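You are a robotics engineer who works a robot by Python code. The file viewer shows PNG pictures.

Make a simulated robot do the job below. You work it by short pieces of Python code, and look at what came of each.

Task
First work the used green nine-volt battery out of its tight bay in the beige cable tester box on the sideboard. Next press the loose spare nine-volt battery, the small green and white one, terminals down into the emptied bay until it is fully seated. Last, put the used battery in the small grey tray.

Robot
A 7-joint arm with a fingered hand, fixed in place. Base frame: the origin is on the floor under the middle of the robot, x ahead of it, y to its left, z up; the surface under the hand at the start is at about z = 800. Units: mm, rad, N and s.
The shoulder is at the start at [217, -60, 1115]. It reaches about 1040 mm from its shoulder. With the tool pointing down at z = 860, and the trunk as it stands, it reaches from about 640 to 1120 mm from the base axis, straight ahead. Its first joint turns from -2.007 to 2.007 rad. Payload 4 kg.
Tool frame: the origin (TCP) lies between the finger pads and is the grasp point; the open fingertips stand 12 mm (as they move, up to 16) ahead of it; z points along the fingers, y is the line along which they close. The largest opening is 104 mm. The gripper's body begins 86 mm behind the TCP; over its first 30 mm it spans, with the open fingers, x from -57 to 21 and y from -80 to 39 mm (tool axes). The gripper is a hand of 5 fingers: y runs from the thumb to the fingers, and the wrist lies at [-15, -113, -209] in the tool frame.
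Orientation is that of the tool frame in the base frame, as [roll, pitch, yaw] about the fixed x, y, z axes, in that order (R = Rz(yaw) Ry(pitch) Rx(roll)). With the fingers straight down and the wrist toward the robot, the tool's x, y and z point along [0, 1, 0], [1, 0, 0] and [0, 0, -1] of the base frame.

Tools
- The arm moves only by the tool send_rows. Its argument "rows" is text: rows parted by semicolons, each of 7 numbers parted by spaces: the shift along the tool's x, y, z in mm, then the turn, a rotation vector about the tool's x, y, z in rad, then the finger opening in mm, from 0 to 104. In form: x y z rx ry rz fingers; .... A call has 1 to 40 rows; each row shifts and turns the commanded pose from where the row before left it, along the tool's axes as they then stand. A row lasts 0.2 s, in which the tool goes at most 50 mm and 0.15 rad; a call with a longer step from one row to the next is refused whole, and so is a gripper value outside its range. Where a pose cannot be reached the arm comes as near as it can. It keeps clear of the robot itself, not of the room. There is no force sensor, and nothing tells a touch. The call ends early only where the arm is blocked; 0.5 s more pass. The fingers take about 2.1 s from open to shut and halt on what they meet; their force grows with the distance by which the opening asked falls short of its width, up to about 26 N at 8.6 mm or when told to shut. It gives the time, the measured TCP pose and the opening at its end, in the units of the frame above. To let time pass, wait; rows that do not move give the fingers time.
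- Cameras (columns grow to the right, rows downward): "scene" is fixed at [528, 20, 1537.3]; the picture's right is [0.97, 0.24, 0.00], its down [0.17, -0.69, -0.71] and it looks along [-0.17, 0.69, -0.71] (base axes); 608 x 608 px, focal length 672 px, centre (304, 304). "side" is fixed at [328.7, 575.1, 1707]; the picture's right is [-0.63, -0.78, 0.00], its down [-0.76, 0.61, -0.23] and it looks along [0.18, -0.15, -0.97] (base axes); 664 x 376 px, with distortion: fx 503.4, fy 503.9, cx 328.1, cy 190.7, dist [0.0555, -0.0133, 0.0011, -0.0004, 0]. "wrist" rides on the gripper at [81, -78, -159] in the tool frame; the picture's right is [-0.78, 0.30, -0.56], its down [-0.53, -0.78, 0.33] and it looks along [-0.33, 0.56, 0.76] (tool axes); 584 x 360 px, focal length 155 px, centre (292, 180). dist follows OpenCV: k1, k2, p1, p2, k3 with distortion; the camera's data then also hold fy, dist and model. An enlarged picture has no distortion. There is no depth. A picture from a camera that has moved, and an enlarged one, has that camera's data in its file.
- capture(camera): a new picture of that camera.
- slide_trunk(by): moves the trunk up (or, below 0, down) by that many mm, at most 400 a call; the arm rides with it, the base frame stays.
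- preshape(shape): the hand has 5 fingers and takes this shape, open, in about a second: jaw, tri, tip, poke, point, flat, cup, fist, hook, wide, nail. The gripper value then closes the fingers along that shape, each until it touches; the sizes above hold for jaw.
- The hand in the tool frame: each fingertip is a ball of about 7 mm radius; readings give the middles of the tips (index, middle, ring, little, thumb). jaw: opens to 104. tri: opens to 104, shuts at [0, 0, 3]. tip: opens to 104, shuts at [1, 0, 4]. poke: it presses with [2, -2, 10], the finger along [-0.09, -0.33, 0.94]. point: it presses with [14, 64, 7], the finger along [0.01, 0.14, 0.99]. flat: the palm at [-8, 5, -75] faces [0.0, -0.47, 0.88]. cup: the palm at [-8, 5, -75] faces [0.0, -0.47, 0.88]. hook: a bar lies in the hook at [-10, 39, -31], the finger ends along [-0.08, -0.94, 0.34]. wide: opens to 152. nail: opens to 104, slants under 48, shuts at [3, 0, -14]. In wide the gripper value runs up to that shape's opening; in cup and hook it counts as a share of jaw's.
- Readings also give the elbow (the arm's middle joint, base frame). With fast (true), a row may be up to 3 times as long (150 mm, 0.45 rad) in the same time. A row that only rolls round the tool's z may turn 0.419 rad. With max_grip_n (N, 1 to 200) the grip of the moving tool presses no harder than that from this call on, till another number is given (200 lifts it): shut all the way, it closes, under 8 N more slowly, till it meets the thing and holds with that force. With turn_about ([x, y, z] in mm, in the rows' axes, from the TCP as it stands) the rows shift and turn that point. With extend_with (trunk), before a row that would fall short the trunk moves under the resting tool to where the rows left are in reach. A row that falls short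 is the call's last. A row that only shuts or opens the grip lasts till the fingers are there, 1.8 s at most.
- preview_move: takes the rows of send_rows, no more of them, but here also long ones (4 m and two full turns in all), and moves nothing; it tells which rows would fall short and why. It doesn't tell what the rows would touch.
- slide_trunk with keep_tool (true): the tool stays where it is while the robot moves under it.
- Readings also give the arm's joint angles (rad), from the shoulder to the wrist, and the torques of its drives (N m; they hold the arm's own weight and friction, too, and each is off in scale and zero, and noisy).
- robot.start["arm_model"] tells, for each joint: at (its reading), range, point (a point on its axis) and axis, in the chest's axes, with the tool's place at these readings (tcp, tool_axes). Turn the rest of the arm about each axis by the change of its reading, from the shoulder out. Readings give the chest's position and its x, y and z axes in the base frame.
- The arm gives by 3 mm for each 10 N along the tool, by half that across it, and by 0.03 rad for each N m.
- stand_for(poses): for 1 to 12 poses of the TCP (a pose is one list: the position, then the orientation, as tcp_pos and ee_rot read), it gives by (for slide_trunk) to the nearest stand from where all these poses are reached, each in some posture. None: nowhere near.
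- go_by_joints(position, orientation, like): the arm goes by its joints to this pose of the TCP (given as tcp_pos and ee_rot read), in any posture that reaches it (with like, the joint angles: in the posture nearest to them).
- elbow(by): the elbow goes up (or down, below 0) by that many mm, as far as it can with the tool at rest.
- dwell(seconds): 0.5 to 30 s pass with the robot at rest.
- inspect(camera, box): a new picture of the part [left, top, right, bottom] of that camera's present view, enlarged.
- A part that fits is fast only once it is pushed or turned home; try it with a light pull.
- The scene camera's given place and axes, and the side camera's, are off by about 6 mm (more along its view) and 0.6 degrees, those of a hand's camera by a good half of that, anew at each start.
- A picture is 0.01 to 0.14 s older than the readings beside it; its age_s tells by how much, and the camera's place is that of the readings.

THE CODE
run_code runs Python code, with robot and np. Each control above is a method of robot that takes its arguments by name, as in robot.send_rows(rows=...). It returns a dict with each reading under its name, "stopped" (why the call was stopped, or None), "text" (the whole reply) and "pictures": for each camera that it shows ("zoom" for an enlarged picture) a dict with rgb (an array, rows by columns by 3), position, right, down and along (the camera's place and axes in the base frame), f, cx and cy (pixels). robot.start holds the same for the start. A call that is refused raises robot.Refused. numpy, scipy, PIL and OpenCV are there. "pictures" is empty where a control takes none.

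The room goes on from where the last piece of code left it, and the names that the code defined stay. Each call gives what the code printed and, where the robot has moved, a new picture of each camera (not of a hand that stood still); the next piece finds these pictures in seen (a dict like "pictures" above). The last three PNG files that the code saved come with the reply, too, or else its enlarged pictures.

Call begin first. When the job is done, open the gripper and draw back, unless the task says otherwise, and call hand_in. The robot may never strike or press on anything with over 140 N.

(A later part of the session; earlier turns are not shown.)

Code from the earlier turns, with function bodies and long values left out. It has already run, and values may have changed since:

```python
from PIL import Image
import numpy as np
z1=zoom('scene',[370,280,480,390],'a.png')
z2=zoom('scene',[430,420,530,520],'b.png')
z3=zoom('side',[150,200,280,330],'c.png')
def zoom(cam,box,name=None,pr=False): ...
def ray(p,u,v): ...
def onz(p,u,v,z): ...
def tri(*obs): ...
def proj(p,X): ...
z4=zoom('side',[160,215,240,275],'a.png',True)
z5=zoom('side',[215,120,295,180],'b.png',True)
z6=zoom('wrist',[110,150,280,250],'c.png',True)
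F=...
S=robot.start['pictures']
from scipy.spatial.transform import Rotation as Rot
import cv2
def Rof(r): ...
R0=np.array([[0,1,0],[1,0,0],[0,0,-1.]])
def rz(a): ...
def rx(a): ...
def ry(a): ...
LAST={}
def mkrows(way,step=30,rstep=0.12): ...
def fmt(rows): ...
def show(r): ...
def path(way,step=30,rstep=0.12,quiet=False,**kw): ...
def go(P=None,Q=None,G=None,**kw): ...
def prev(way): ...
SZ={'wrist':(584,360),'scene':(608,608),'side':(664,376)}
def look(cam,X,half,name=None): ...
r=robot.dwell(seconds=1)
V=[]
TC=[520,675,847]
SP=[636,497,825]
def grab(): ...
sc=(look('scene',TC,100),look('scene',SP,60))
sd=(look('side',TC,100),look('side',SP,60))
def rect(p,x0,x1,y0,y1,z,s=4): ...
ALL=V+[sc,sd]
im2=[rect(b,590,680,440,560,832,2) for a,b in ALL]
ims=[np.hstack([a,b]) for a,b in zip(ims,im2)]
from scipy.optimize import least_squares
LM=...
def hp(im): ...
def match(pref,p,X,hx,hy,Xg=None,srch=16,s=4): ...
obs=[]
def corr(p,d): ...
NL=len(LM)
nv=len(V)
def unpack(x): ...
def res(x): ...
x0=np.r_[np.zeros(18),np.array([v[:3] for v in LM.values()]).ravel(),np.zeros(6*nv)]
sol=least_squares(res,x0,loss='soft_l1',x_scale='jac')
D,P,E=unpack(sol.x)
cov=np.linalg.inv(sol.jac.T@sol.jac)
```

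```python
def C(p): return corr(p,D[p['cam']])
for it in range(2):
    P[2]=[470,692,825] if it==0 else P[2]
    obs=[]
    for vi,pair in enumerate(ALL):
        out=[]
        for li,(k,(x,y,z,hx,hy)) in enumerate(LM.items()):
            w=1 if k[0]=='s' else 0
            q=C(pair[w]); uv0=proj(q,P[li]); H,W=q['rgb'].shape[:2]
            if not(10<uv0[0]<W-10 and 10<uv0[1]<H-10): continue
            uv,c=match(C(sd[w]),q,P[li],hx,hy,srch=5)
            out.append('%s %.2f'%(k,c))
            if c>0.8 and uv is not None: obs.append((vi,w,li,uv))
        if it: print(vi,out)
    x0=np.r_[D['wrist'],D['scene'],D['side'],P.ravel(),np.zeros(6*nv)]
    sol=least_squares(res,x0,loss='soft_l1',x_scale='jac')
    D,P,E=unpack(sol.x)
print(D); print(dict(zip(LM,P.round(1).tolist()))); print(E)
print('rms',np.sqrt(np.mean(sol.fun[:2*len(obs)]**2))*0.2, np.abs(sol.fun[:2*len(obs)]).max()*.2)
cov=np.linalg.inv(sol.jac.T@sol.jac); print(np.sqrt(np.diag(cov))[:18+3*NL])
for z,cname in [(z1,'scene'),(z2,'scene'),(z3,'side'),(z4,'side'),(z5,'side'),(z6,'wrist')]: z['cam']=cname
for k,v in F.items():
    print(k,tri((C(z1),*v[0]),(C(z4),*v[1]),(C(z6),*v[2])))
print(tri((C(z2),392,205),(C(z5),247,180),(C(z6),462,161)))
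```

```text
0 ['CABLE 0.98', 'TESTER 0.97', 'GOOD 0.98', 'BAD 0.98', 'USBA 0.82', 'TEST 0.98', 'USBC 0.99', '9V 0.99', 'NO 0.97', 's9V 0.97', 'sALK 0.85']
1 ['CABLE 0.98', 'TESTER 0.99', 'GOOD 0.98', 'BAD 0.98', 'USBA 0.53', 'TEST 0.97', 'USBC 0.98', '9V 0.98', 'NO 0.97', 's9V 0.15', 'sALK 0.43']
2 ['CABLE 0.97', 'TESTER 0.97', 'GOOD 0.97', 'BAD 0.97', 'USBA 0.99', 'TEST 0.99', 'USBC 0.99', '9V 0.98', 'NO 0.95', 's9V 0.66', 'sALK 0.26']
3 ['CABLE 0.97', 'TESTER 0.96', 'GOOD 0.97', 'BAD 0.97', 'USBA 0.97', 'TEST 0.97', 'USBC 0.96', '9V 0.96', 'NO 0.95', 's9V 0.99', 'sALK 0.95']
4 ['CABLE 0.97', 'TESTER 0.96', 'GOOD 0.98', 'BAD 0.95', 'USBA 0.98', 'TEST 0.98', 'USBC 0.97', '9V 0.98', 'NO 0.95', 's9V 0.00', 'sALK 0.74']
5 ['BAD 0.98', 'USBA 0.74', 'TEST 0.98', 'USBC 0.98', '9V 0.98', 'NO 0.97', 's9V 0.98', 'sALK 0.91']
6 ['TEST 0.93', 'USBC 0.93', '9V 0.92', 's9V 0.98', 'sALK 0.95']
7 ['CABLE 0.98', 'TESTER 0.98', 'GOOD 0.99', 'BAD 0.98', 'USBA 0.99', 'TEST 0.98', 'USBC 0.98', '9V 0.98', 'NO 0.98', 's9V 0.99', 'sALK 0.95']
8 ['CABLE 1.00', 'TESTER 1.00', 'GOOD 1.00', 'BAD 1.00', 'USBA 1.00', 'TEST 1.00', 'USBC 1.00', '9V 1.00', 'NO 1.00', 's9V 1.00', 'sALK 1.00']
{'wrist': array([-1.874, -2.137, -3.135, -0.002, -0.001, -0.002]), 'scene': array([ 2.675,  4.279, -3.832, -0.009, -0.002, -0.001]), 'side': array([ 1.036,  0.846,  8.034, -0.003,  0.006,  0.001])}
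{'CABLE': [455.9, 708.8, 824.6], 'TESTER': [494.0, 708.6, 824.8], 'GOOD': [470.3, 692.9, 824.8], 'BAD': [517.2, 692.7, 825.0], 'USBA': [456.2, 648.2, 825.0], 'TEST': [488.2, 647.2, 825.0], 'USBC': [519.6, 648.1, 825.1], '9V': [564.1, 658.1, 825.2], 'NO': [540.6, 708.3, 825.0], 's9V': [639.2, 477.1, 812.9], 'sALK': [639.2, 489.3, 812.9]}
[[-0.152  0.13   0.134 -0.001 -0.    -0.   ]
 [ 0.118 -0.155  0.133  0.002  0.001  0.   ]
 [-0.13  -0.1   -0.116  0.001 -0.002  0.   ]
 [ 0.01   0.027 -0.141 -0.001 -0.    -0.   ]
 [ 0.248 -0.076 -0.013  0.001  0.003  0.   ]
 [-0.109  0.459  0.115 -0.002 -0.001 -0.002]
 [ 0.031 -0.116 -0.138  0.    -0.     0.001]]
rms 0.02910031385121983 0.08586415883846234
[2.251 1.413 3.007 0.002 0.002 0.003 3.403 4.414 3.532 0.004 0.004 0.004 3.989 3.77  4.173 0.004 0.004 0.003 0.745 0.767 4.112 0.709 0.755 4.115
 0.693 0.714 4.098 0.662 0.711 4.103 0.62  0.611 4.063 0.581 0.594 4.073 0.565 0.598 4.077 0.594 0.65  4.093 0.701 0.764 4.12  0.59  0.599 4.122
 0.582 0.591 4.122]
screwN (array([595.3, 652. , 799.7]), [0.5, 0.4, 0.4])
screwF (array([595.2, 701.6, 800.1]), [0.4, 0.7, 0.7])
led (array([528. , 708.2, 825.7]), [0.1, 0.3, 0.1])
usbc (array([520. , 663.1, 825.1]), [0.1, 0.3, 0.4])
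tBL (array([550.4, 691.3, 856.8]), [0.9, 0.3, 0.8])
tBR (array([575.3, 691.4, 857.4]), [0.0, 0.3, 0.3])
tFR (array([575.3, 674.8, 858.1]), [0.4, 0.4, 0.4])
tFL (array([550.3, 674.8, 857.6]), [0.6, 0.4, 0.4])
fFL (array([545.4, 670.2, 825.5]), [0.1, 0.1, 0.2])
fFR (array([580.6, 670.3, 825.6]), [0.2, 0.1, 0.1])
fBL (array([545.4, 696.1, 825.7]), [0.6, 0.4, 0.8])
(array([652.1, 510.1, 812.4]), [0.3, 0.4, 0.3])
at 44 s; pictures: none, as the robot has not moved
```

```python
S['scene']['cam']='scene';S['side']['cam']='side';S['wrist']['cam']='wrist'
cs=C(S['scene'])
print('edge',[onz(cs,u,v,796).round(0) for u,v in [(0,407),(300,468),(600,531)]])
print(onz(C(z2),0,437,796),onz(C(z2),608,568,796))
print('back',[onz(cs,u,v,796).round(0) for u,v in [(200,230),(360,255),(600,292)]])
print('beige base',tri((cs,515,305),(C(S['side']),110,235),(C(S['wrist']),149,132)))
print('beige shade',tri((cs,558,150),(C(S['side']),15,215)))
b=onz(cs,289,272,812);o,d=ray(cs,286,122);print('black',b,o+d*(b[1]-o[1])/d[1])
print('tray',[onz(cs,u,v,818).round(0) for u,v in [(263,385),(317,371),(347,430),(294,455)]])
for tilt in (45,60):
    print('tilt',tilt)
    prev([([600,500,1000],rz(90)@R0,60),([639,450,950],rz(179)@R0,60),([639,440,900],rz(180)@rx(-tilt)@R0,60),([639,475,805],None,60)])
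    prev([([563,620,950],rx(90-tilt)@R0,60),([563,683,900],None,60),([563,683,845],None,60)])
def pose6(P,R): return list(map(float,P))+list(map(float,Rot.from_matrix(R).as_euler('xyz')))
print(robot.stand_for(poses=[pose6([639,475,805],rz(180)@rx(-50)@R0),pose6([563,683,845],rx(40)@R0),pose6([563,683,845],rz(90)@R0)])['text'])
```

```text
edge [array([  7., 436., 796.]), array([421., 443., 796.]), array([779., 446., 796.])]
[581.709 448.518 796.   ] [699.689 448.65  796.   ]
back [array([139., 854., 796.]), array([420., 856., 796.]), array([803., 859., 796.])]
beige base (array([671. , 786.3, 807.8]), [0.8, 1.8, 2.4])
beige shade (array([ 665.3,  797.8, 1070.7]), [1.2, 1.2])
black [320.539 770.415 812.   ] [ 321.143  770.415 1078.262]
tray [array([345., 540., 818.]), array([410., 581., 818.]), array([469., 497., 818.]), array([412., 446., 818.])]
tilt 45
every row is in reach
fingertips at the last pose, as now bent (base frame): [[581.0, 473.0, 799.0], [580.0, 486.0, 811.0], [579.0, 495.0, 826.0], [583.0, 493.0, 849.0], [698.0, 476.0, 805.0]]
every row is in reach
fingertips at the last pose, as now bent (base frame): [[621.0, 690.0, 848.0], [622.0, 679.0, 835.0], [623.0, 664.0, 826.0], [619.0, 640.0, 828.0], [504.0, 684.0, 845.0]]
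tilt 60
every row is in reach
fingertips at the last pose, as now bent (base frame): [[581.0, 475.0, 799.0], [580.0, 485.0, 813.0], [579.0, 490.0, 830.0], [583.0, 481.0, 852.0], [698.0, 477.0, 805.0]]
every row is in reach
fingertips at the last pose, as now bent (base frame): [[621.0, 690.0, 846.0], [622.0, 676.0, 837.0], [623.0, 659.0, 832.0], [619.0, 637.0, 840.0], [504.0, 684.0, 845.0]]
by: -100.0
at 47 s; pictures: scene, wrist, side
```

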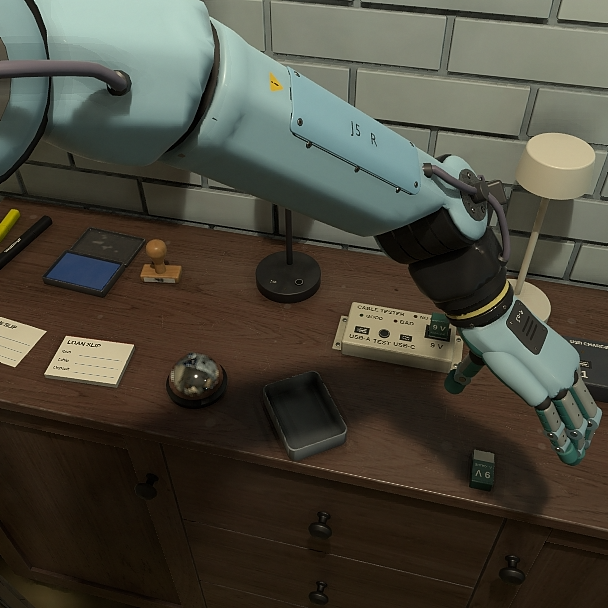

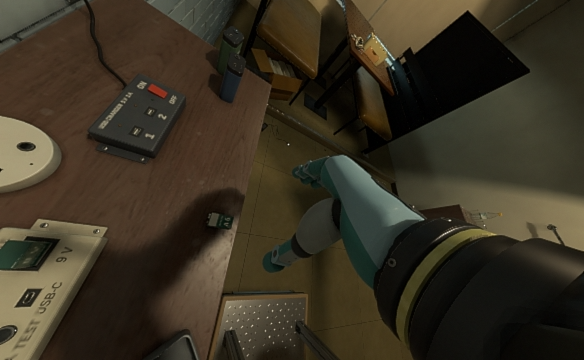

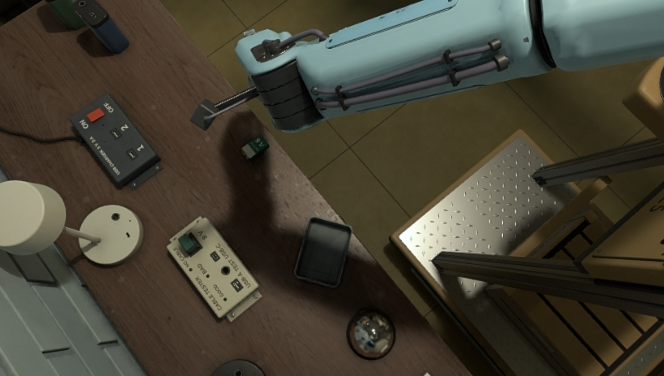

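```python
go([570,600,950],rx(35)@R0); robot.dwell(seconds=0.5); grab()
go([600,520,960],rz(90)@R0); 
go([620,500,930],rz(179)@R0); robot.dwell(seconds=0.5); grab()
go([610,500,900],rz(180)@rx(-55)@R0); robot.dwell(seconds=0.5); grab()
print(LAST['text'])
Image.fromarray(np.vstack([np.hstack([a['rgb'],b['rgb']]) for a,b in V[-3:]])).save('a.png')
```

```text
t 53.3 tcp [569.0, 601.2, 951.7] err [-1.   1.2  1.7] rot err [-0.001  0.    -0.002] w 95.0 stop None
t 59.8 tcp [598.6, 521.6, 961.5] err [-1.4  1.6  1.5] rot err [0.003 0.003 0.001] w 95.0 stop None
t 63.4 tcp [619.3, 499.9, 931.8] err [-0.7 -0.1  1.8] rot err [0.002 0.001 0.002] w 95.0 stop None
t 67.9 tcp [610.2, 500.4, 902.3] err [0.2 0.4 2.3] rot err [0.002 0.001 0.001] w 95.0 stop None
t: 67.9
tcp_pos: [610.2, 500.4, 902.3]
ee_rot: [3.14, 0.962, -1.571]
gripper_width: 95.0
shape: jaw
fingertips: [[6.1, 58.2, 3.2], [-10.9, 58.7, 4.0], [-28.2, 59.5, -0.2], [-42.6, 55.5, -18.3], [0.5, -59.0, 1.6]]
joint angles: [0.005, 1.915, 1.801, 1.471, -1.028, 1.108, -2.241]
joint torques: [-0.03, -34.98, 15.57, 5.88, 1.42, -0.7, -0.19]
elbow: [619.8, -21.1, 982.1]
joints allow a turn about the tool's z of: [0.349, -3.142]
trunk travel left (down, up): [-650.0, 260.0]
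chest position: [219.3, -0.0, 1114.3]
chest axes: [[1.0, 0.0001, -0.0011], [-0.0001, 1.0, -0.0003], [0.0011, 0.0003, 1.0]]
at 70 s; pictures: scene, wrist, side, a.png
```

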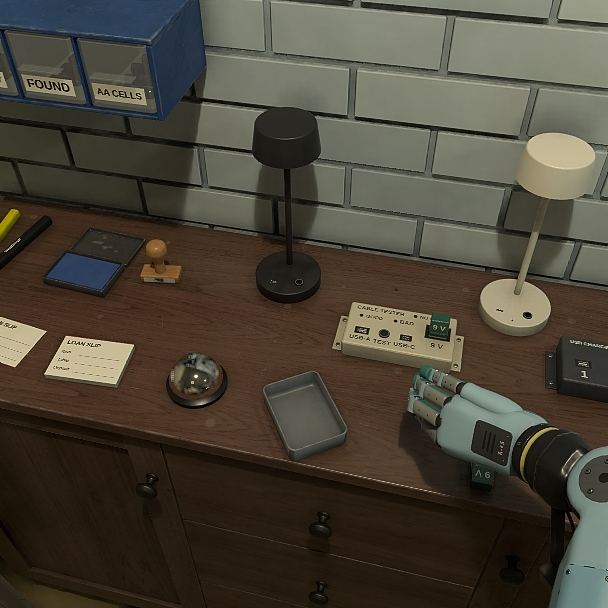

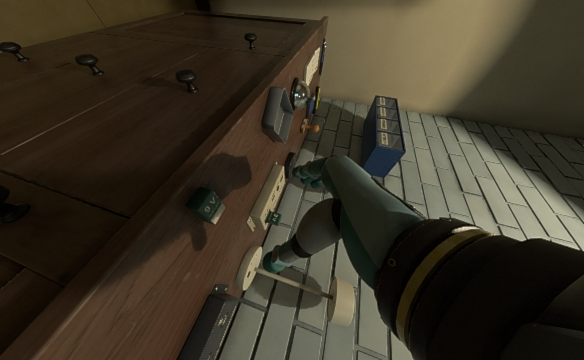

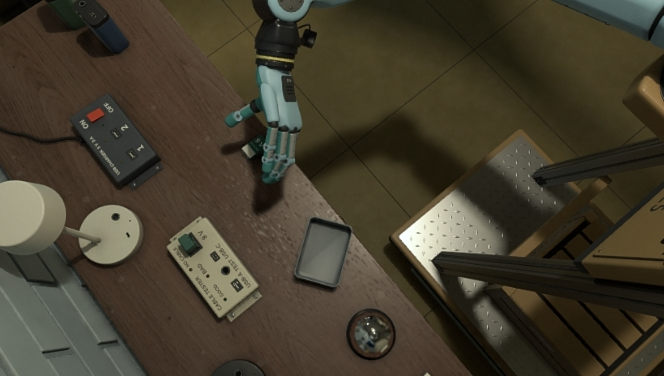

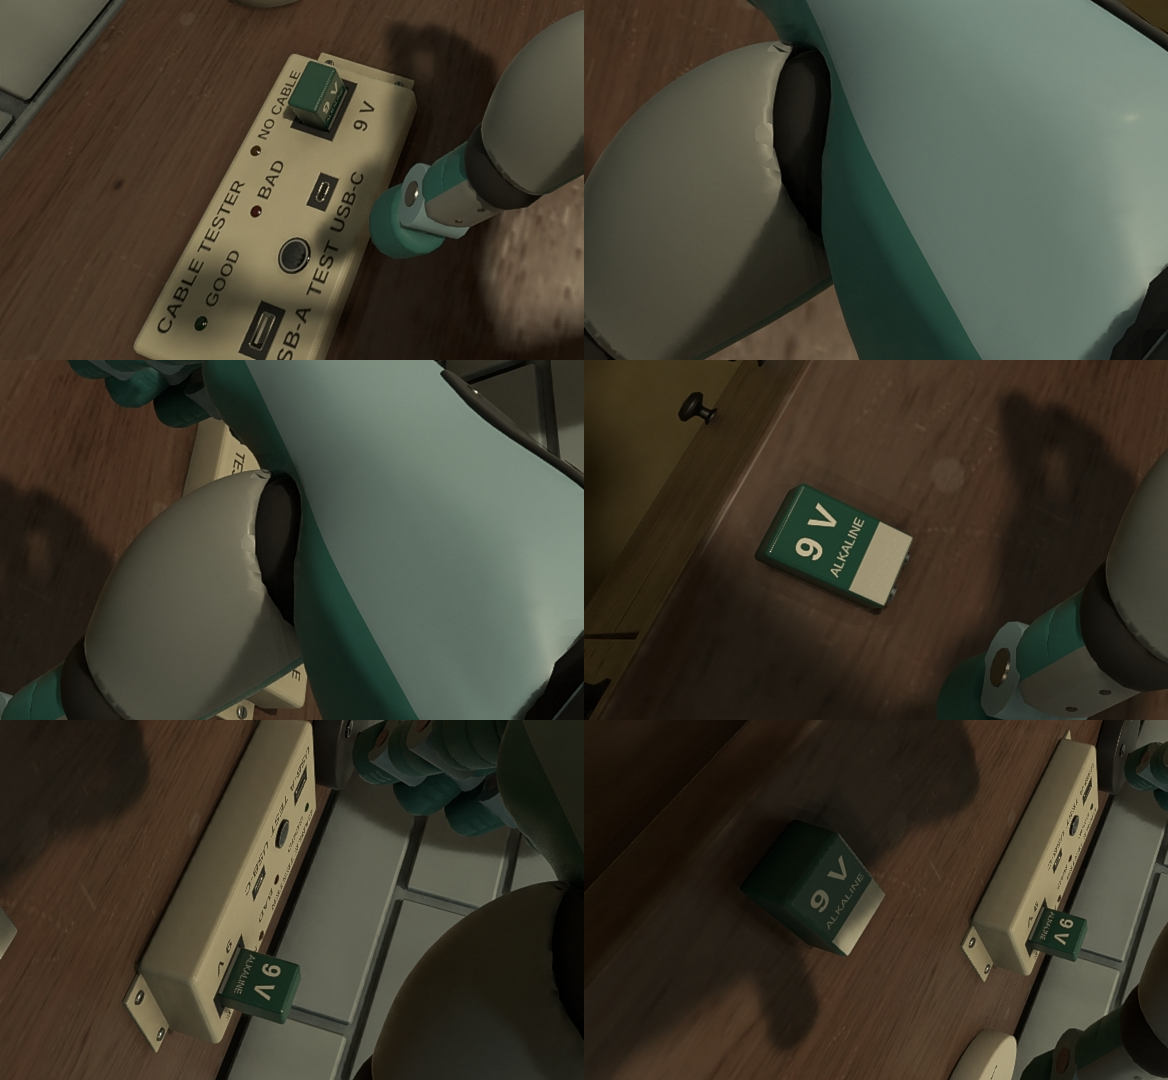

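```python
ALL=V+[sc,sd]; nv=len(V)
for it in range(2):
    obs=[]
    for vi,pair in enumerate(ALL):
        out=[]
        for li,(k,(x,y,z,hx,hy)) in enumerate(LM.items()):
            w=1 if k[0]=='s' else 0
            q=C(pair[w]); uv0=proj(q,P[li]); H,W=q['rgb'].shape[:2]
            if not(10<uv0[0]<W-10 and 10<uv0[1]<H-10): continue
            uv,c=match(C(sd[w]),q,P[li],hx,hy,srch=(20 if it==0 else 5))
            out.append('%s %.2f'%(k,c))
            if 0.75<c and uv is not None and (c<0.9995 or vi==len(ALL)-1): obs.append((vi,w,li,uv))
        if vi>=7: print(vi,out)
    x0=np.r_[D['wrist'],D['scene'],D['side'],P.ravel(),np.zeros(6*nv)]
    sol=least_squares(res,x0,loss='soft_l1',x_scale='jac')
    D,P,E=unpack(sol.x)
print(D); print(dict(zip(LM,P.round(1).tolist()))); print(E)
print('rms',np.sqrt(np.mean(sol.fun[:2*len(obs)]**2))*0.2, np.abs(sol.fun[:2*len(obs)]).max()*.2)
cov=np.linalg.inv(sol.jac.T@sol.jac); print(np.sqrt(np.diag(cov))[:24])
for k,v in F.items():
    print(k,tri((C(z1),*v[0]),(C(z4),*v[1]),(C(z6),*v[2])))
zs=P[-1][2]
print([onz(C(z2),u,v,zs).round(1) for u,v in [(268,182),(392,205),(382,393),(254,367)]])
r=robot.preshape(shape='tip'); r=go(G=25); print(r['fingertips'])
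a=look('wrist',r['tcp_pos'],50,'a.png'); b=look('side',np.array(r['tcp_pos'])+[20,-30,20],90,'b.png'); c=look('scene',np.array(r['tcp_pos'])+[20,-30,20],90,'c.png')
```

```text
7 ['CABLE 0.97', 'TESTER 0.97', 'GOOD 0.97', 'BAD 0.97', 'USBA 0.53', 'TEST 0.97', 'USBC 0.96', '9V 0.98', 'NO 0.96', 's9V 0.17', 'sALK 0.00']
8 ['CABLE 0.20', 'TESTER 0.35', 'GOOD 0.21', 'BAD 0.27', 'USBA 0.00', 'TEST 0.69', 'USBC 0.16', '9V 0.20', 'NO 0.29', 's9V 0.98', 'sALK 0.95']
9 ['CABLE 0.51', 'TESTER 0.55', 'GOOD 0.51', 'BAD 0.72', 'USBA 0.66', 'TEST 0.74', 'USBC 0.73', '9V 0.84', 'NO 0.29', 's9V 0.99', 'sALK 0.93']
10 ['CABLE 0.98', 'TESTER 0.98', 'GOOD 0.99', 'BAD 0.99', 'USBA 0.99', 'TEST 0.98', 'USBC 0.98', '9V 0.98', 'NO 0.98', 's9V 0.99', 'sALK 0.95']
11 ['CABLE 1.00', 'TESTER 1.00', 'GOOD 1.00', 'BAD 1.00', 'USBA 1.00', 'TEST 1.00', 'USBC 1.00', '9V 1.00', 'NO 1.00', 's9V 1.00', 'sALK 1.00']
7 ['CABLE 0.97', 'TESTER 0.98', 'GOOD 0.97', 'BAD 0.98', 'USBA 0.54', 'TEST 0.97', 'USBC 0.96', '9V 0.97', 'NO 0.98', 's9V 0.00', 'sALK 0.00']
8 ['CABLE 0.13', 'TESTER 0.15', 'GOOD 0.13', 'BAD 0.24', 'USBA 0.11', 'TEST 0.70', 'USBC 0.00', '9V 0.00', 'NO 0.00', 's9V 0.98', 'sALK 0.96']
9 ['CABLE 0.52', 'TESTER 0.57', 'GOOD 0.54', 'BAD 0.74', 'USBA 0.69', 'TEST 0.76', 'USBC 0.79', '9V 0.84', 'NO 0.22', 's9V 0.99', 'sALK 0.94']
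10 ['CABLE 0.98', 'TESTER 0.99', 'GOOD 0.99', 'BAD 0.99', 'USBA 0.98', 'TEST 0.98', 'USBC 0.99', '9V 0.99', 'NO 0.98', 's9V 0.99', 'sALK 0.95']
11 ['CABLE 1.00', 'TESTER 1.00', 'GOOD 1.00', 'BAD 1.00', 'USBA 1.00', 'TEST 1.00', 'USBC 1.00', '9V 1.00', 'NO 1.00', 's9V 1.00', 'sALK 1.00']
{'wrist': array([ 1.314, -3.376, -6.36 , -0.001, -0.003, -0.001]), 'scene': array([ 4.412,  3.453, -8.084, -0.006, -0.003,  0.   ]), 'side': array([ 1.162,  0.165,  3.847, -0.003,  0.005,  0.002])}
{'CABLE': [456.2, 708.8, 829.7], 'TESTER': [494.3, 708.5, 829.8], 'GOOD': [470.5, 692.9, 829.8], 'BAD': [517.4, 692.7, 829.8], 'USBA': [456.4, 648.2, 829.9], 'TEST': [488.4, 647.2, 829.9], 'USBC': [519.8, 648.1, 829.9], '9V': [564.3, 658.2, 829.9], 'NO': [540.9, 708.3, 829.8], 's9V': [639.6, 477.1, 817.0], 'sALK': [639.6, 489.3, 817.0]}
[[-0.149  0.09   0.146 -0.    -0.    -0.   ]
 [ 0.119 -0.201  0.094  0.002  0.001  0.   ]
 [-0.111 -0.122 -0.127  0.001 -0.001  0.   ]
 [ 0.054  0.027 -0.283 -0.001  0.    -0.   ]
 [ 0.285 -0.066 -0.046  0.001  0.003  0.   ]
 [-0.189  0.371  0.158 -0.001 -0.001 -0.002]
 [ 0.018 -0.186 -0.132  0.    -0.001  0.001]
 [ 0.027  0.171  0.052 -0.001  0.001 -0.   ]
 [-0.077  0.096 -0.051 -0.001 -0.001 -0.   ]
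 [ 0.069 -0.113  0.107  0.    -0.     0.   ]]
rms 0.030764847327057216 0.09776084998003849
[0.64  0.523 0.778 0.002 0.001 0.002 3.353 3.446 2.31  0.003 0.003 0.003 3.964 3.682 2.318 0.004 0.004 0.003 0.549 0.612 0.904 0.488 0.589 0.879]
screwN (array([595.5, 652.1, 804.3]), [0.5, 0.3, 0.3])
screwF (array([595.4, 701.6, 804.9]), [0.4, 0.6, 0.6])
led (array([528.2, 708.2, 830.6]), [0.1, 0.3, 0.2])
usbc (array([520.2, 663.2, 829.9]), [0.1, 0.3, 0.4])
tBL (array([550.6, 691.4, 861.5]), [0.8, 0.3, 0.7])
tBR (array([575.5, 691.5, 862. ]), [0.1, 0.3, 0.3])
tFR (array([575.6, 674.9, 862.7]), [0.5, 0.4, 0.4])
tFL (array([550.5, 674.8, 862.2]), [0.5, 0.4, 0.3])
fFL (array([545.6, 670.3, 830.2]), [0.1, 0.2, 0.3])
fFR (array([580.9, 670.3, 830.2]), [0.2, 0.1, 0.2])
fBL (array([545.6, 696.1, 830.5]), [0.5, 0.4, 0.7])
[array([627.8, 509.3, 817. ]), array([652.7, 509.8, 817. ]), array([652.7, 466. , 817. ]), array([627.9, 465.8, 817. ])]
t 75.5 tcp [610.2, 500.5, 902.4] err [0.2 0.5 2.4] rot err [0.002 0.003 0.001] w 23.4 stop None
[[0.2, 19.3, 4.4], [-8.9, -3.7, -47.4], [-24.8, -5.9, -55.7], [-35.6, -8.5, -62.3], [-0.8, -20.4, 3.1]]
at 75 s; pictures: scene, wrist, side, a.png, b.png, c.png
```

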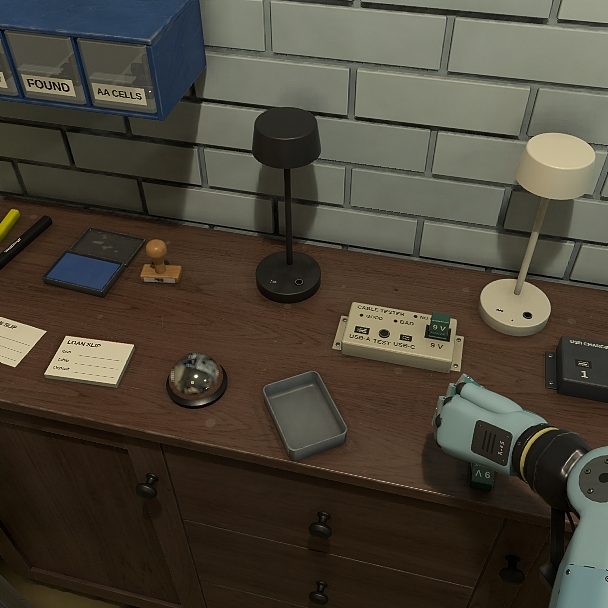

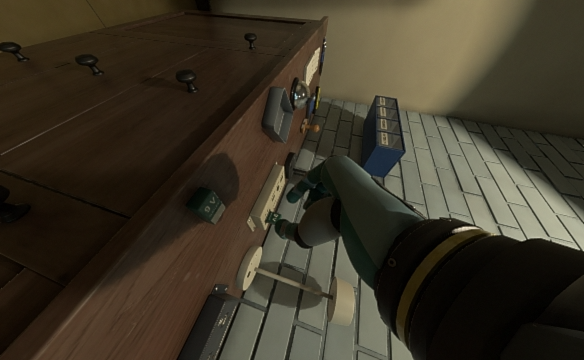

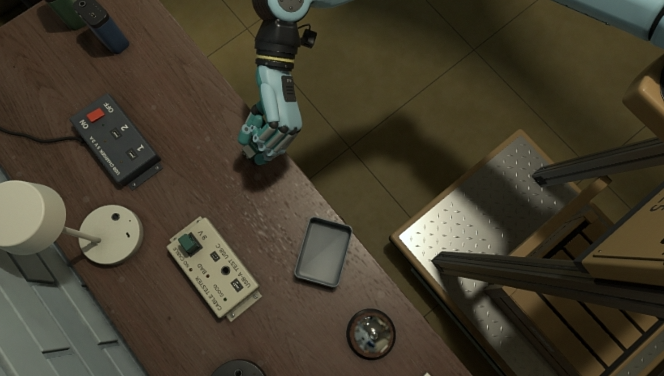

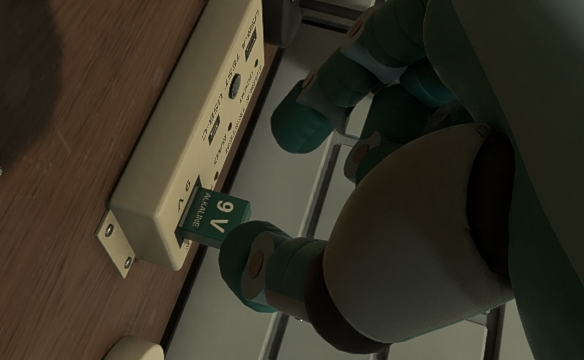

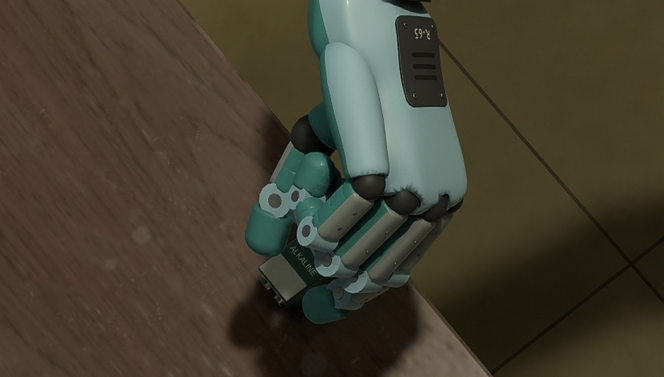

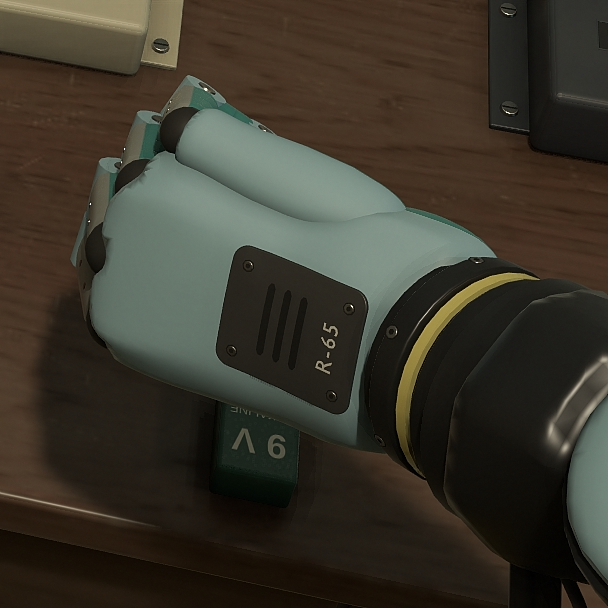

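```python
go([610,500,950],rz(179)@R0)
R90=rz(90)@R0
go([580,580,960],R90)
r=robot.preshape(shape='tri')
r=path([([562.2,683.2,930],R90,45),([562.2,683.2,885],R90,45)],step=20)
print(r['text'])
BAY=np.array([563.2,683.2,830.])
a=look('wrist',[563,683,860],55,'a.png'); b=look('side',[563,683,860],60,'b.png')
```

```text
t 77.8 tcp [608.2, 501.2, 951.9] err [-1.8  1.2  1.9] rot err [ 0.002 -0.002  0.004] w 25.3 stop None
t 81.0 tcp [580.0, 579.7, 961.3] err [-0.  -0.3  1.3] rot err [-0.002  0.004  0.006] w 25.3 stop None
t 84.9 tcp [562.3, 684.4, 887.2] err [0.1 1.2 2.2] rot err [-0.001  0.003  0.008] w 44.5 stop None
t: 84.9
tcp_pos: [562.3, 684.4, 887.2]
ee_rot: [-3.141, -0.003, -3.134]
gripper_width: 44.5
shape: tri
fingertips: [[9.2, 30.4, 4.4], [-8.6, 29.1, 3.7], [-24.8, -5.9, -55.7], [-35.6, -8.5, -62.3], [0.0, -30.7, 3.7]]
joint angles: [-0.581, 1.401, 1.185, 1.087, -1.244, 0.674, 0.023]
joint torques: [0.23, -42.6, 12.83, -3.88, 0.26, -1.1, -0.23]
elbow: [547.0, 202.2, 1177.2]
joints allow a turn about the tool's z of: [1.92, -0.698]
trunk travel left (down, up): [-650.0, 260.0]
chest position: [217.1, 1.8, 1120.8]
chest axes: [[1.0, 0.0, -0.001], [0.0, 1.0, -0.0009], [0.001, 0.0009, 1.0]]
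at 85 s; pictures: scene, wrist, side, a.png, b.png
```

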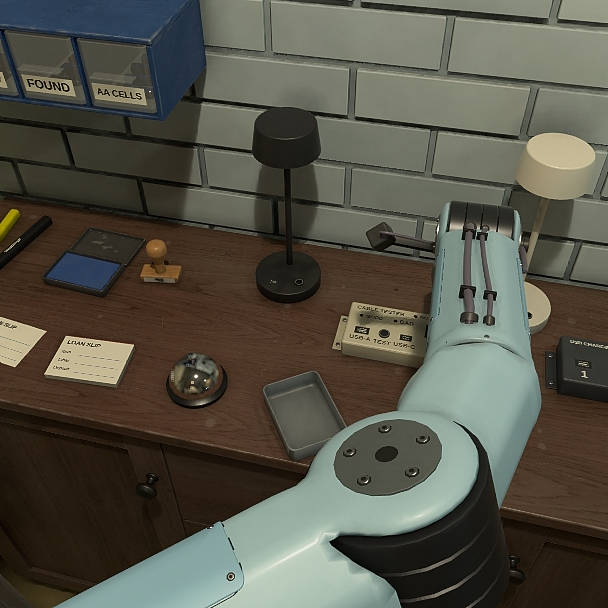

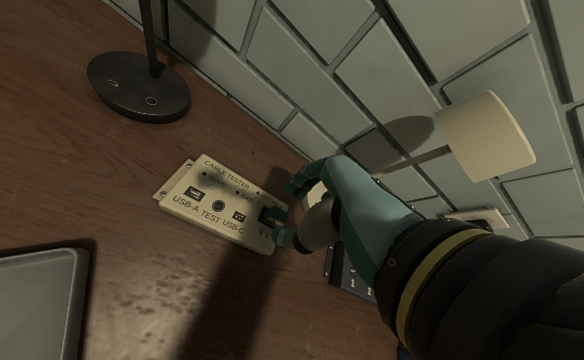

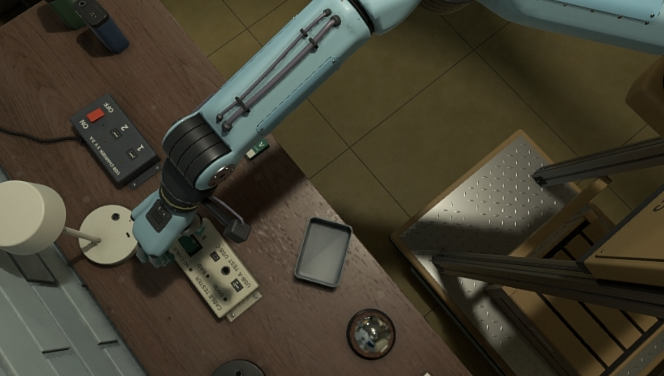

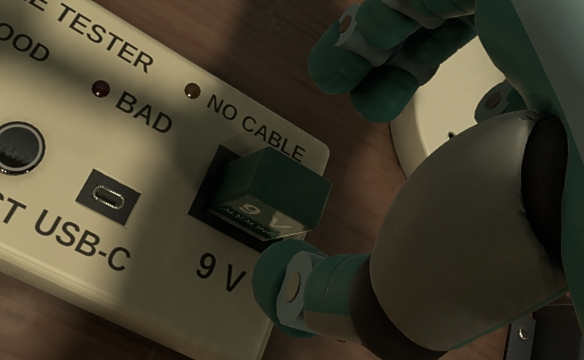

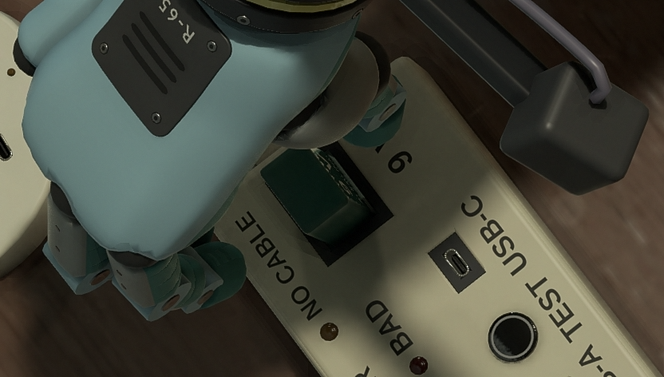

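```python
from PIL import ImageDraw
BW,BT,BL=26.,17.,45.
def boxpts(c,R,hs): return np.array([c+R@(np.array([i,j,k])*hs) for i in(-1,1) for j in(-1,1) for k in(-1,1)])
EDG=[(0,1),(2,3),(4,5),(6,7),(0,2),(1,3),(4,6),(5,7),(0,4),(1,5),(2,6),(3,7)]
def draw(p,boxes=(),pts=(),name=None,sc=2,gain=1.5):
    q=C(p); im=Image.fromarray((255*(p['rgb']/255.)**(1/gain)).astype(np.uint8)); im=im.resize((im.width*sc,im.height*sc),Image.LANCZOS); d=ImageDraw.Draw(im)
    for B in boxes:
        uv=proj(q,B)*sc
        for a,b in EDG: d.line([tuple(uv[a]),tuple(uv[b])],fill=(255,60,60),width=1)
    for X in pts:
        u,v=proj(q,X)*sc; d.ellipse([u-3,v-3,u+3,v+3],outline=(255,255,0))
    if name: im.save(name)
    return im
def tips(r): return np.array(r['tcp_pos'])+np.array(r['fingertips'])@Rof(r).T
SEAT=boxpts(np.array([563.1,683.2,862.3-BL/2]),np.eye(3),np.array([BW,BT,BL])/2)
r=go([563.1,682.8,847],R90,40,step=8)
print(tips(r).round(1), r['joint torques'])
a=look('wrist',[563,683,845],40); b=look('side',[563,683,850],45)
draw(a,[SEAT],tips(r),'a.png');draw(b,[SEAT],tips(r),'b.png')
```

```text
t 86.5 tcp [563.1, 682.9, 849.8] err [0.  0.1 2.8] rot err [-0.002  0.002  0.007] w 40.0 stop None
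[[554.7 710.1 846.8]
 [571.9 710.7 845.4]
 [588.  677.3 905.5]
 [598.9 674.7 912. ]
 [563.5 654.9 846.5]] [-0.87, -41.75, 13.14, -4.38, 0.37, -0.87, -0.34]
at 86 s; pictures: scene, wrist, side, a.png, b.png
```

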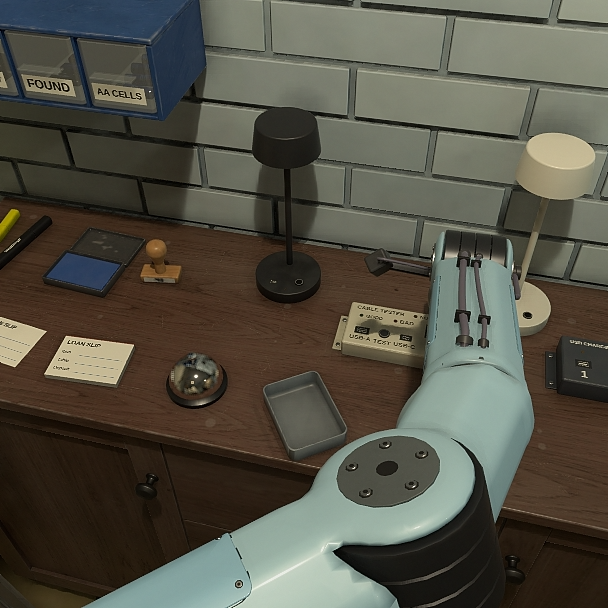

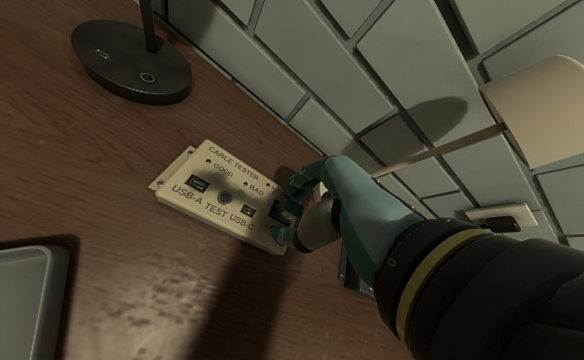

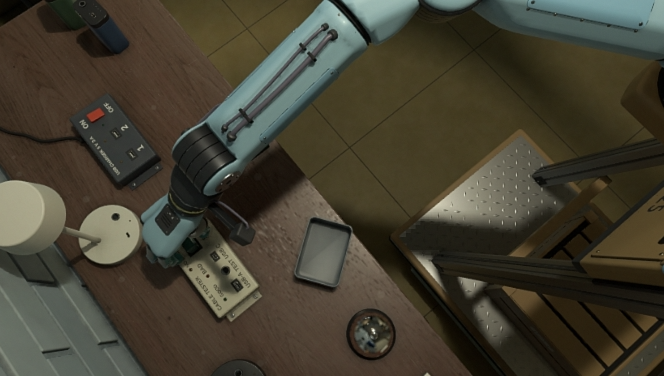

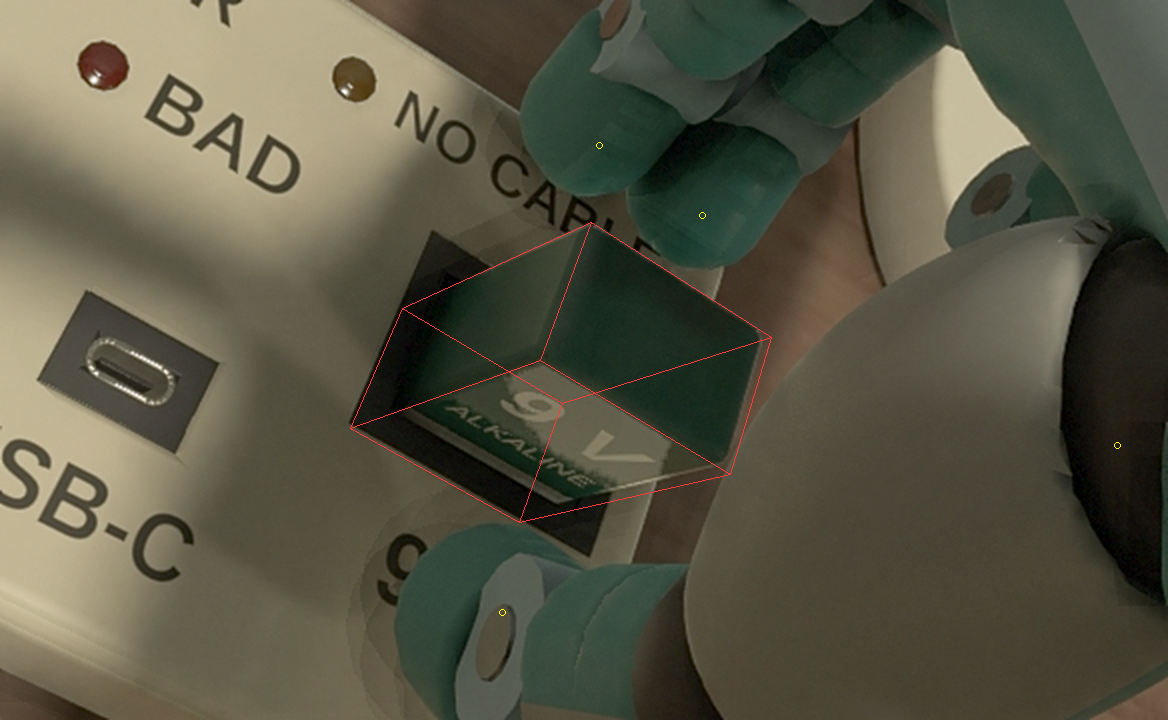

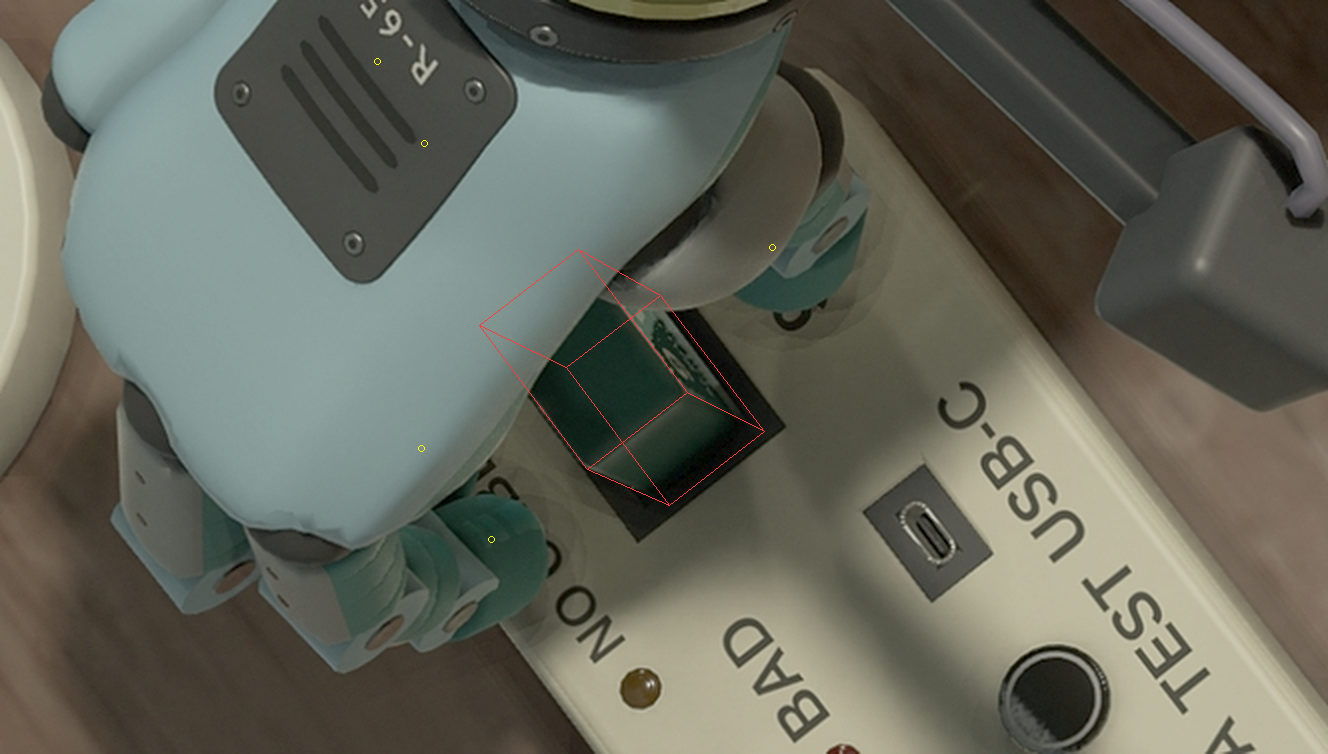

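```python
AM=robot.start['arm_model']
def jac(r):
    q=np.array(r['joint angles'])-np.array(AM['at']); Rc=np.eye(3); t=np.zeros(3); pts=[];axs=[]
    for i in range(7):
        p=Rc@np.array(AM['point'][i])+t; a=Rc@np.array(AM['axis'][i]); pts.append(p);axs.append(a)
        Q=Rot.from_rotvec(a/np.linalg.norm(a)*q[i]).as_matrix(); Rc=Q@Rc; t=Q@(t-p)+p
    tcp=Rc@np.array(AM['tcp'])+t
    return np.array([np.cross(a,(tcp-p)/1000) for a,p in zip(axs,pts)])
def force(r,ref):
    """force that the tool puts on the world, from the torque change"""
    J=jac(r); d=np.array(r['joint torques'])-np.array(ref); w=np.array([1,1,1,1,2,2,2.])
    return np.linalg.lstsq(J*w[:,None],d*w,rcond=None)[0].round(1)
r=go([563.1,682.8,844],R90,40); T0=r['joint torques']; print(T0)
r=go(G=0); print(r['fingertips'], r['joint torques'],force(r,T0))
r=robot.dwell(seconds=0.5); show(r); LAST.update(r); print(r['fingertips'], r['joint torques'],force(r,T0))
a=look('wrist',[563,683,845],40); draw(a,[SEAT],tips(r),'a.png')
for z in (847,850,853):
    r=go([563.1,682.8,z]); print(r['fingertips'][:2],r['fingertips'][4], r['joint torques'],force(r,T0))
a=look('wrist',[563,683,845],40); draw(a,[SEAT],tips(r),'b.png')
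```

```text
t 87.0 tcp [562.9, 682.0, 845.8] err [-0.2 -0.8  1.8] rot err [-0.002  0.002  0.007] w 40.0 stop None
[-0.42, -41.49, 12.34, -4.62, 0.21, -1.11, -0.21]
t 88.9 tcp [562.8, 682.3, 845.3] err [-0.3 -0.5  1.3] rot err [0.001 0.002 0.007] w 12.0 stop None
[[10.3, 12.8, 4.5], [-10.4, 12.8, 2.5], [-24.7, -7.5, -58.7], [-35.8, -7.5, -65.2], [-0.5, -12.1, 2.9]] [-0.06, -42.22, 12.47, -3.81, 0.24, -0.83, -0.26] [-0.9 -2.8  1.7]
t 89.4 tcp [562.8, 682.3, 845.4] err [-0.3 -0.5  1.4] rot err [0.001 0.002 0.007] w 10.6 stop None
[[10.3, 12.8, 4.5], [-10.1, 12.7, 3.3], [-24.3, -6.7, -63.0], [-36.0, -6.8, -68.3], [-0.5, -12.1, 2.9]] [0.01, -42.27, 12.57, -4.27, 0.25, -0.51, -0.35] [-0.9 -3.6  2.1]
t 90.0 tcp [561.3, 682.2, 846.3] err [-1.8 -0.6 -0.7] rot err [0.001 0.002 0.007] w 10.2 stop None
[[8.0, 12.6, 3.9], [-11.0, 13.6, 3.6]] [-0.5, -12.1, 2.9] [0.52, -44.99, 14.82, -5.42, 0.4, -0.69, -0.26] [-0.8 -4.6  6.8]
t 90.4 tcp [561.4, 682.2, 846.5] err [-1.7 -0.6 -3.5] rot err [-0.001  0.003  0.007] w 10.1 stop None
[[8.0, 12.6, 3.9], [-11.0, 13.6, 3.6]] [-0.5, -12.1, 2.9] [1.17, -47.86, 15.82, -6.8, 0.18, -1.07, -0.34] [ 0.6 -4.3 10.2]
t 91.2 tcp [562.9, 683.7, 853.1] err [-0.2  0.9  0.1] rot err [0.002 0.004 0.006] w 9.9 stop None
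[[8.0, 12.6, 3.9], [-11.0, 13.6, 3.6]] [-0.5, -12.1, 2.9] [0.67, -45.41, 14.25, -5.61, 0.13, -1.38, -0.31] [ 0.6 -1.9  5.9]
at 91 s; pictures: scene, wrist, side, a.png, b.png
```

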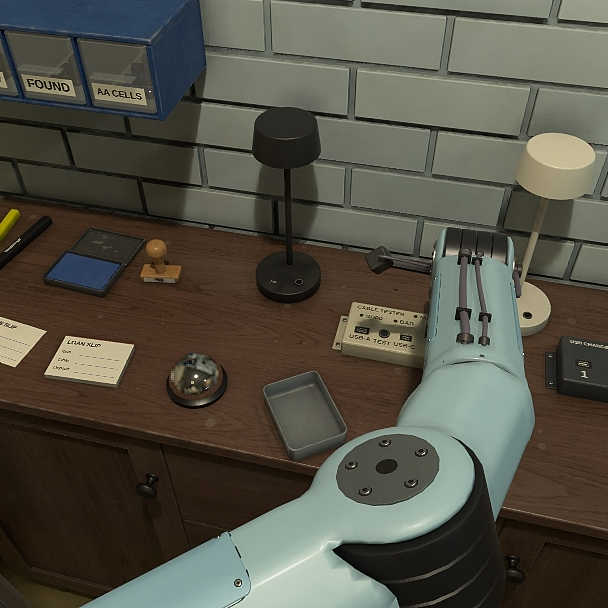

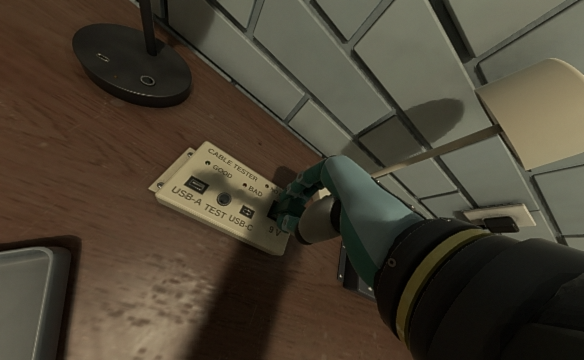

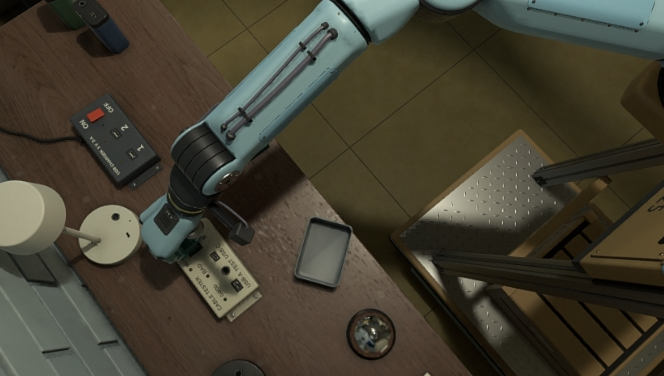

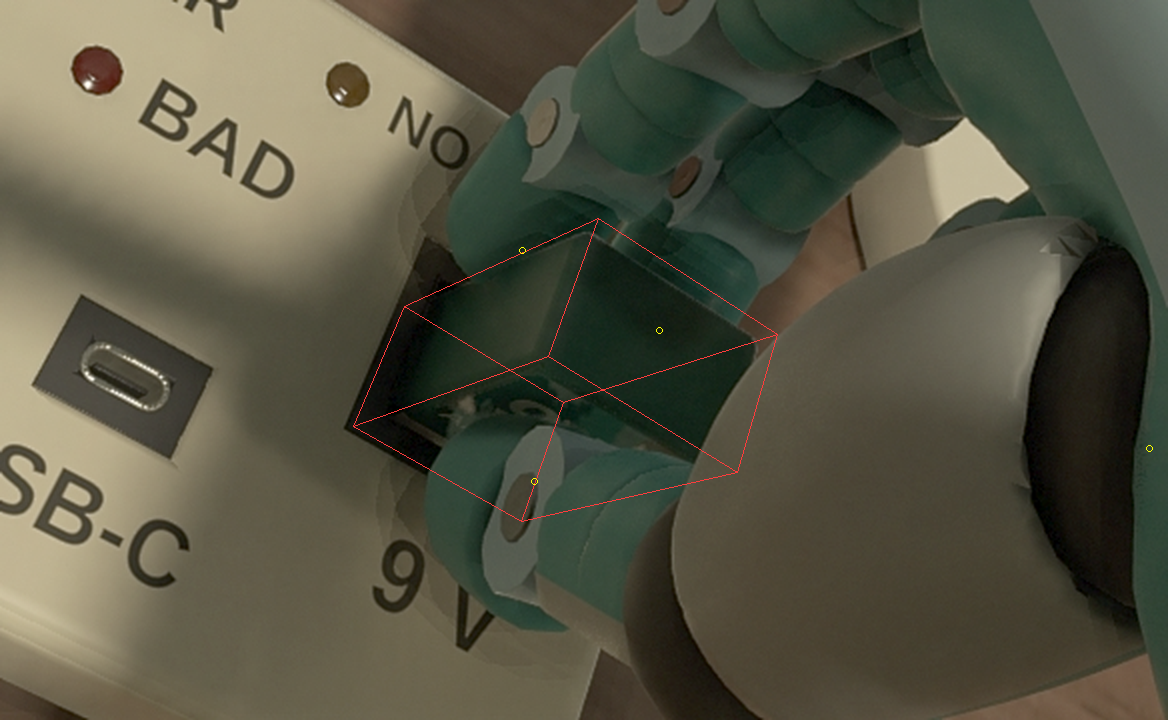

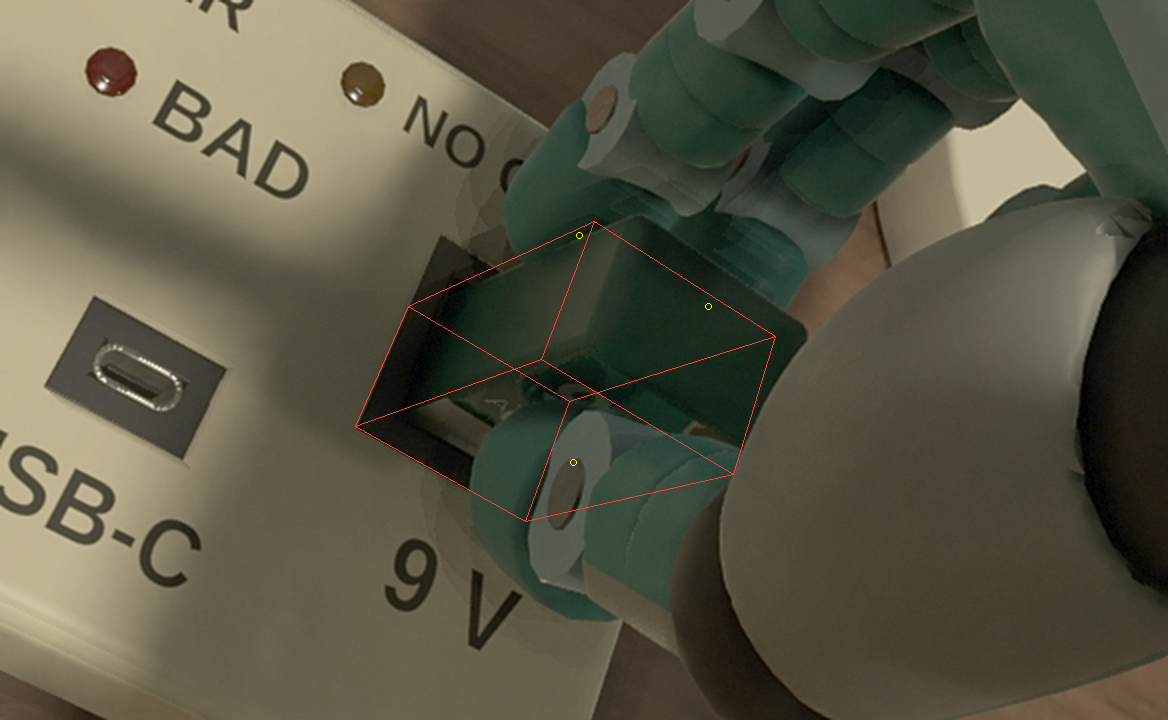

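```python
for z in (856,859,863,868,875):
    r=go([563.1,682.5,z]); print(r['fingertips'][:2],r['fingertips'][4],force(r,T0))
a=look('wrist',[563,683,855],45); draw(a,[SEAT+[0,0,r['tcp_pos'][2]-845.4]],tips(r),'a.png')
b=look('side',[563,683,850],45); draw(b,[SEAT+[0,0,r['tcp_pos'][2]-845.4]],tips(r),'b.png')
```

```text
t 91.9 tcp [563.5, 682.2, 858.1] err [ 0.4 -0.3  2.1] rot err [0.002 0.004 0.006] w 9.9 stop None
[[8.0, 12.6, 3.9], [-11.0, 13.6, 3.6]] [-1.4, -13.1, 3.4] [ 0.2 -3.5  3.2]
t 92.7 tcp [562.5, 683.7, 860.8] err [-0.6  1.2  1.8] rot err [-0.001  0.002  0.006] w 9.9 stop None
[[8.0, 12.6, 3.9], [-11.0, 13.6, 3.6]] [-1.4, -13.1, 3.4] [-0.6 -1.6  2.6]
t 93.4 tcp [562.7, 684.7, 865.2] err [-0.4  2.2  2.2] rot err [-0.001  0.002  0.006] w 9.9 stop None
[[8.0, 12.6, 3.9], [-11.0, 13.6, 3.6]] [-1.4, -13.1, 3.4] [-0.8 -1.4  2.5]
t 93.9 tcp [562.1, 683.7, 871.2] err [-1.   1.2  3.2] rot err [-0.001  0.002  0.006] w 9.9 stop None
[[8.0, 12.6, 3.9], [-11.0, 13.6, 3.6]] [-1.4, -13.1, 3.4] [-1.1 -2.4  2.9]
t 94.6 tcp [561.5, 684.3, 878.0] err [-1.6  1.8  3. ] rot err [-0.001  0.002  0.006] w 9.9 stop None
[[8.6, 12.1, 3.7], [-11.0, 13.6, 3.6]] [-1.4, -13.1, 3.4] [-0.8 -2.4  2.7]
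at 95 s; pictures: scene, wrist, side, a.png, b.png
```

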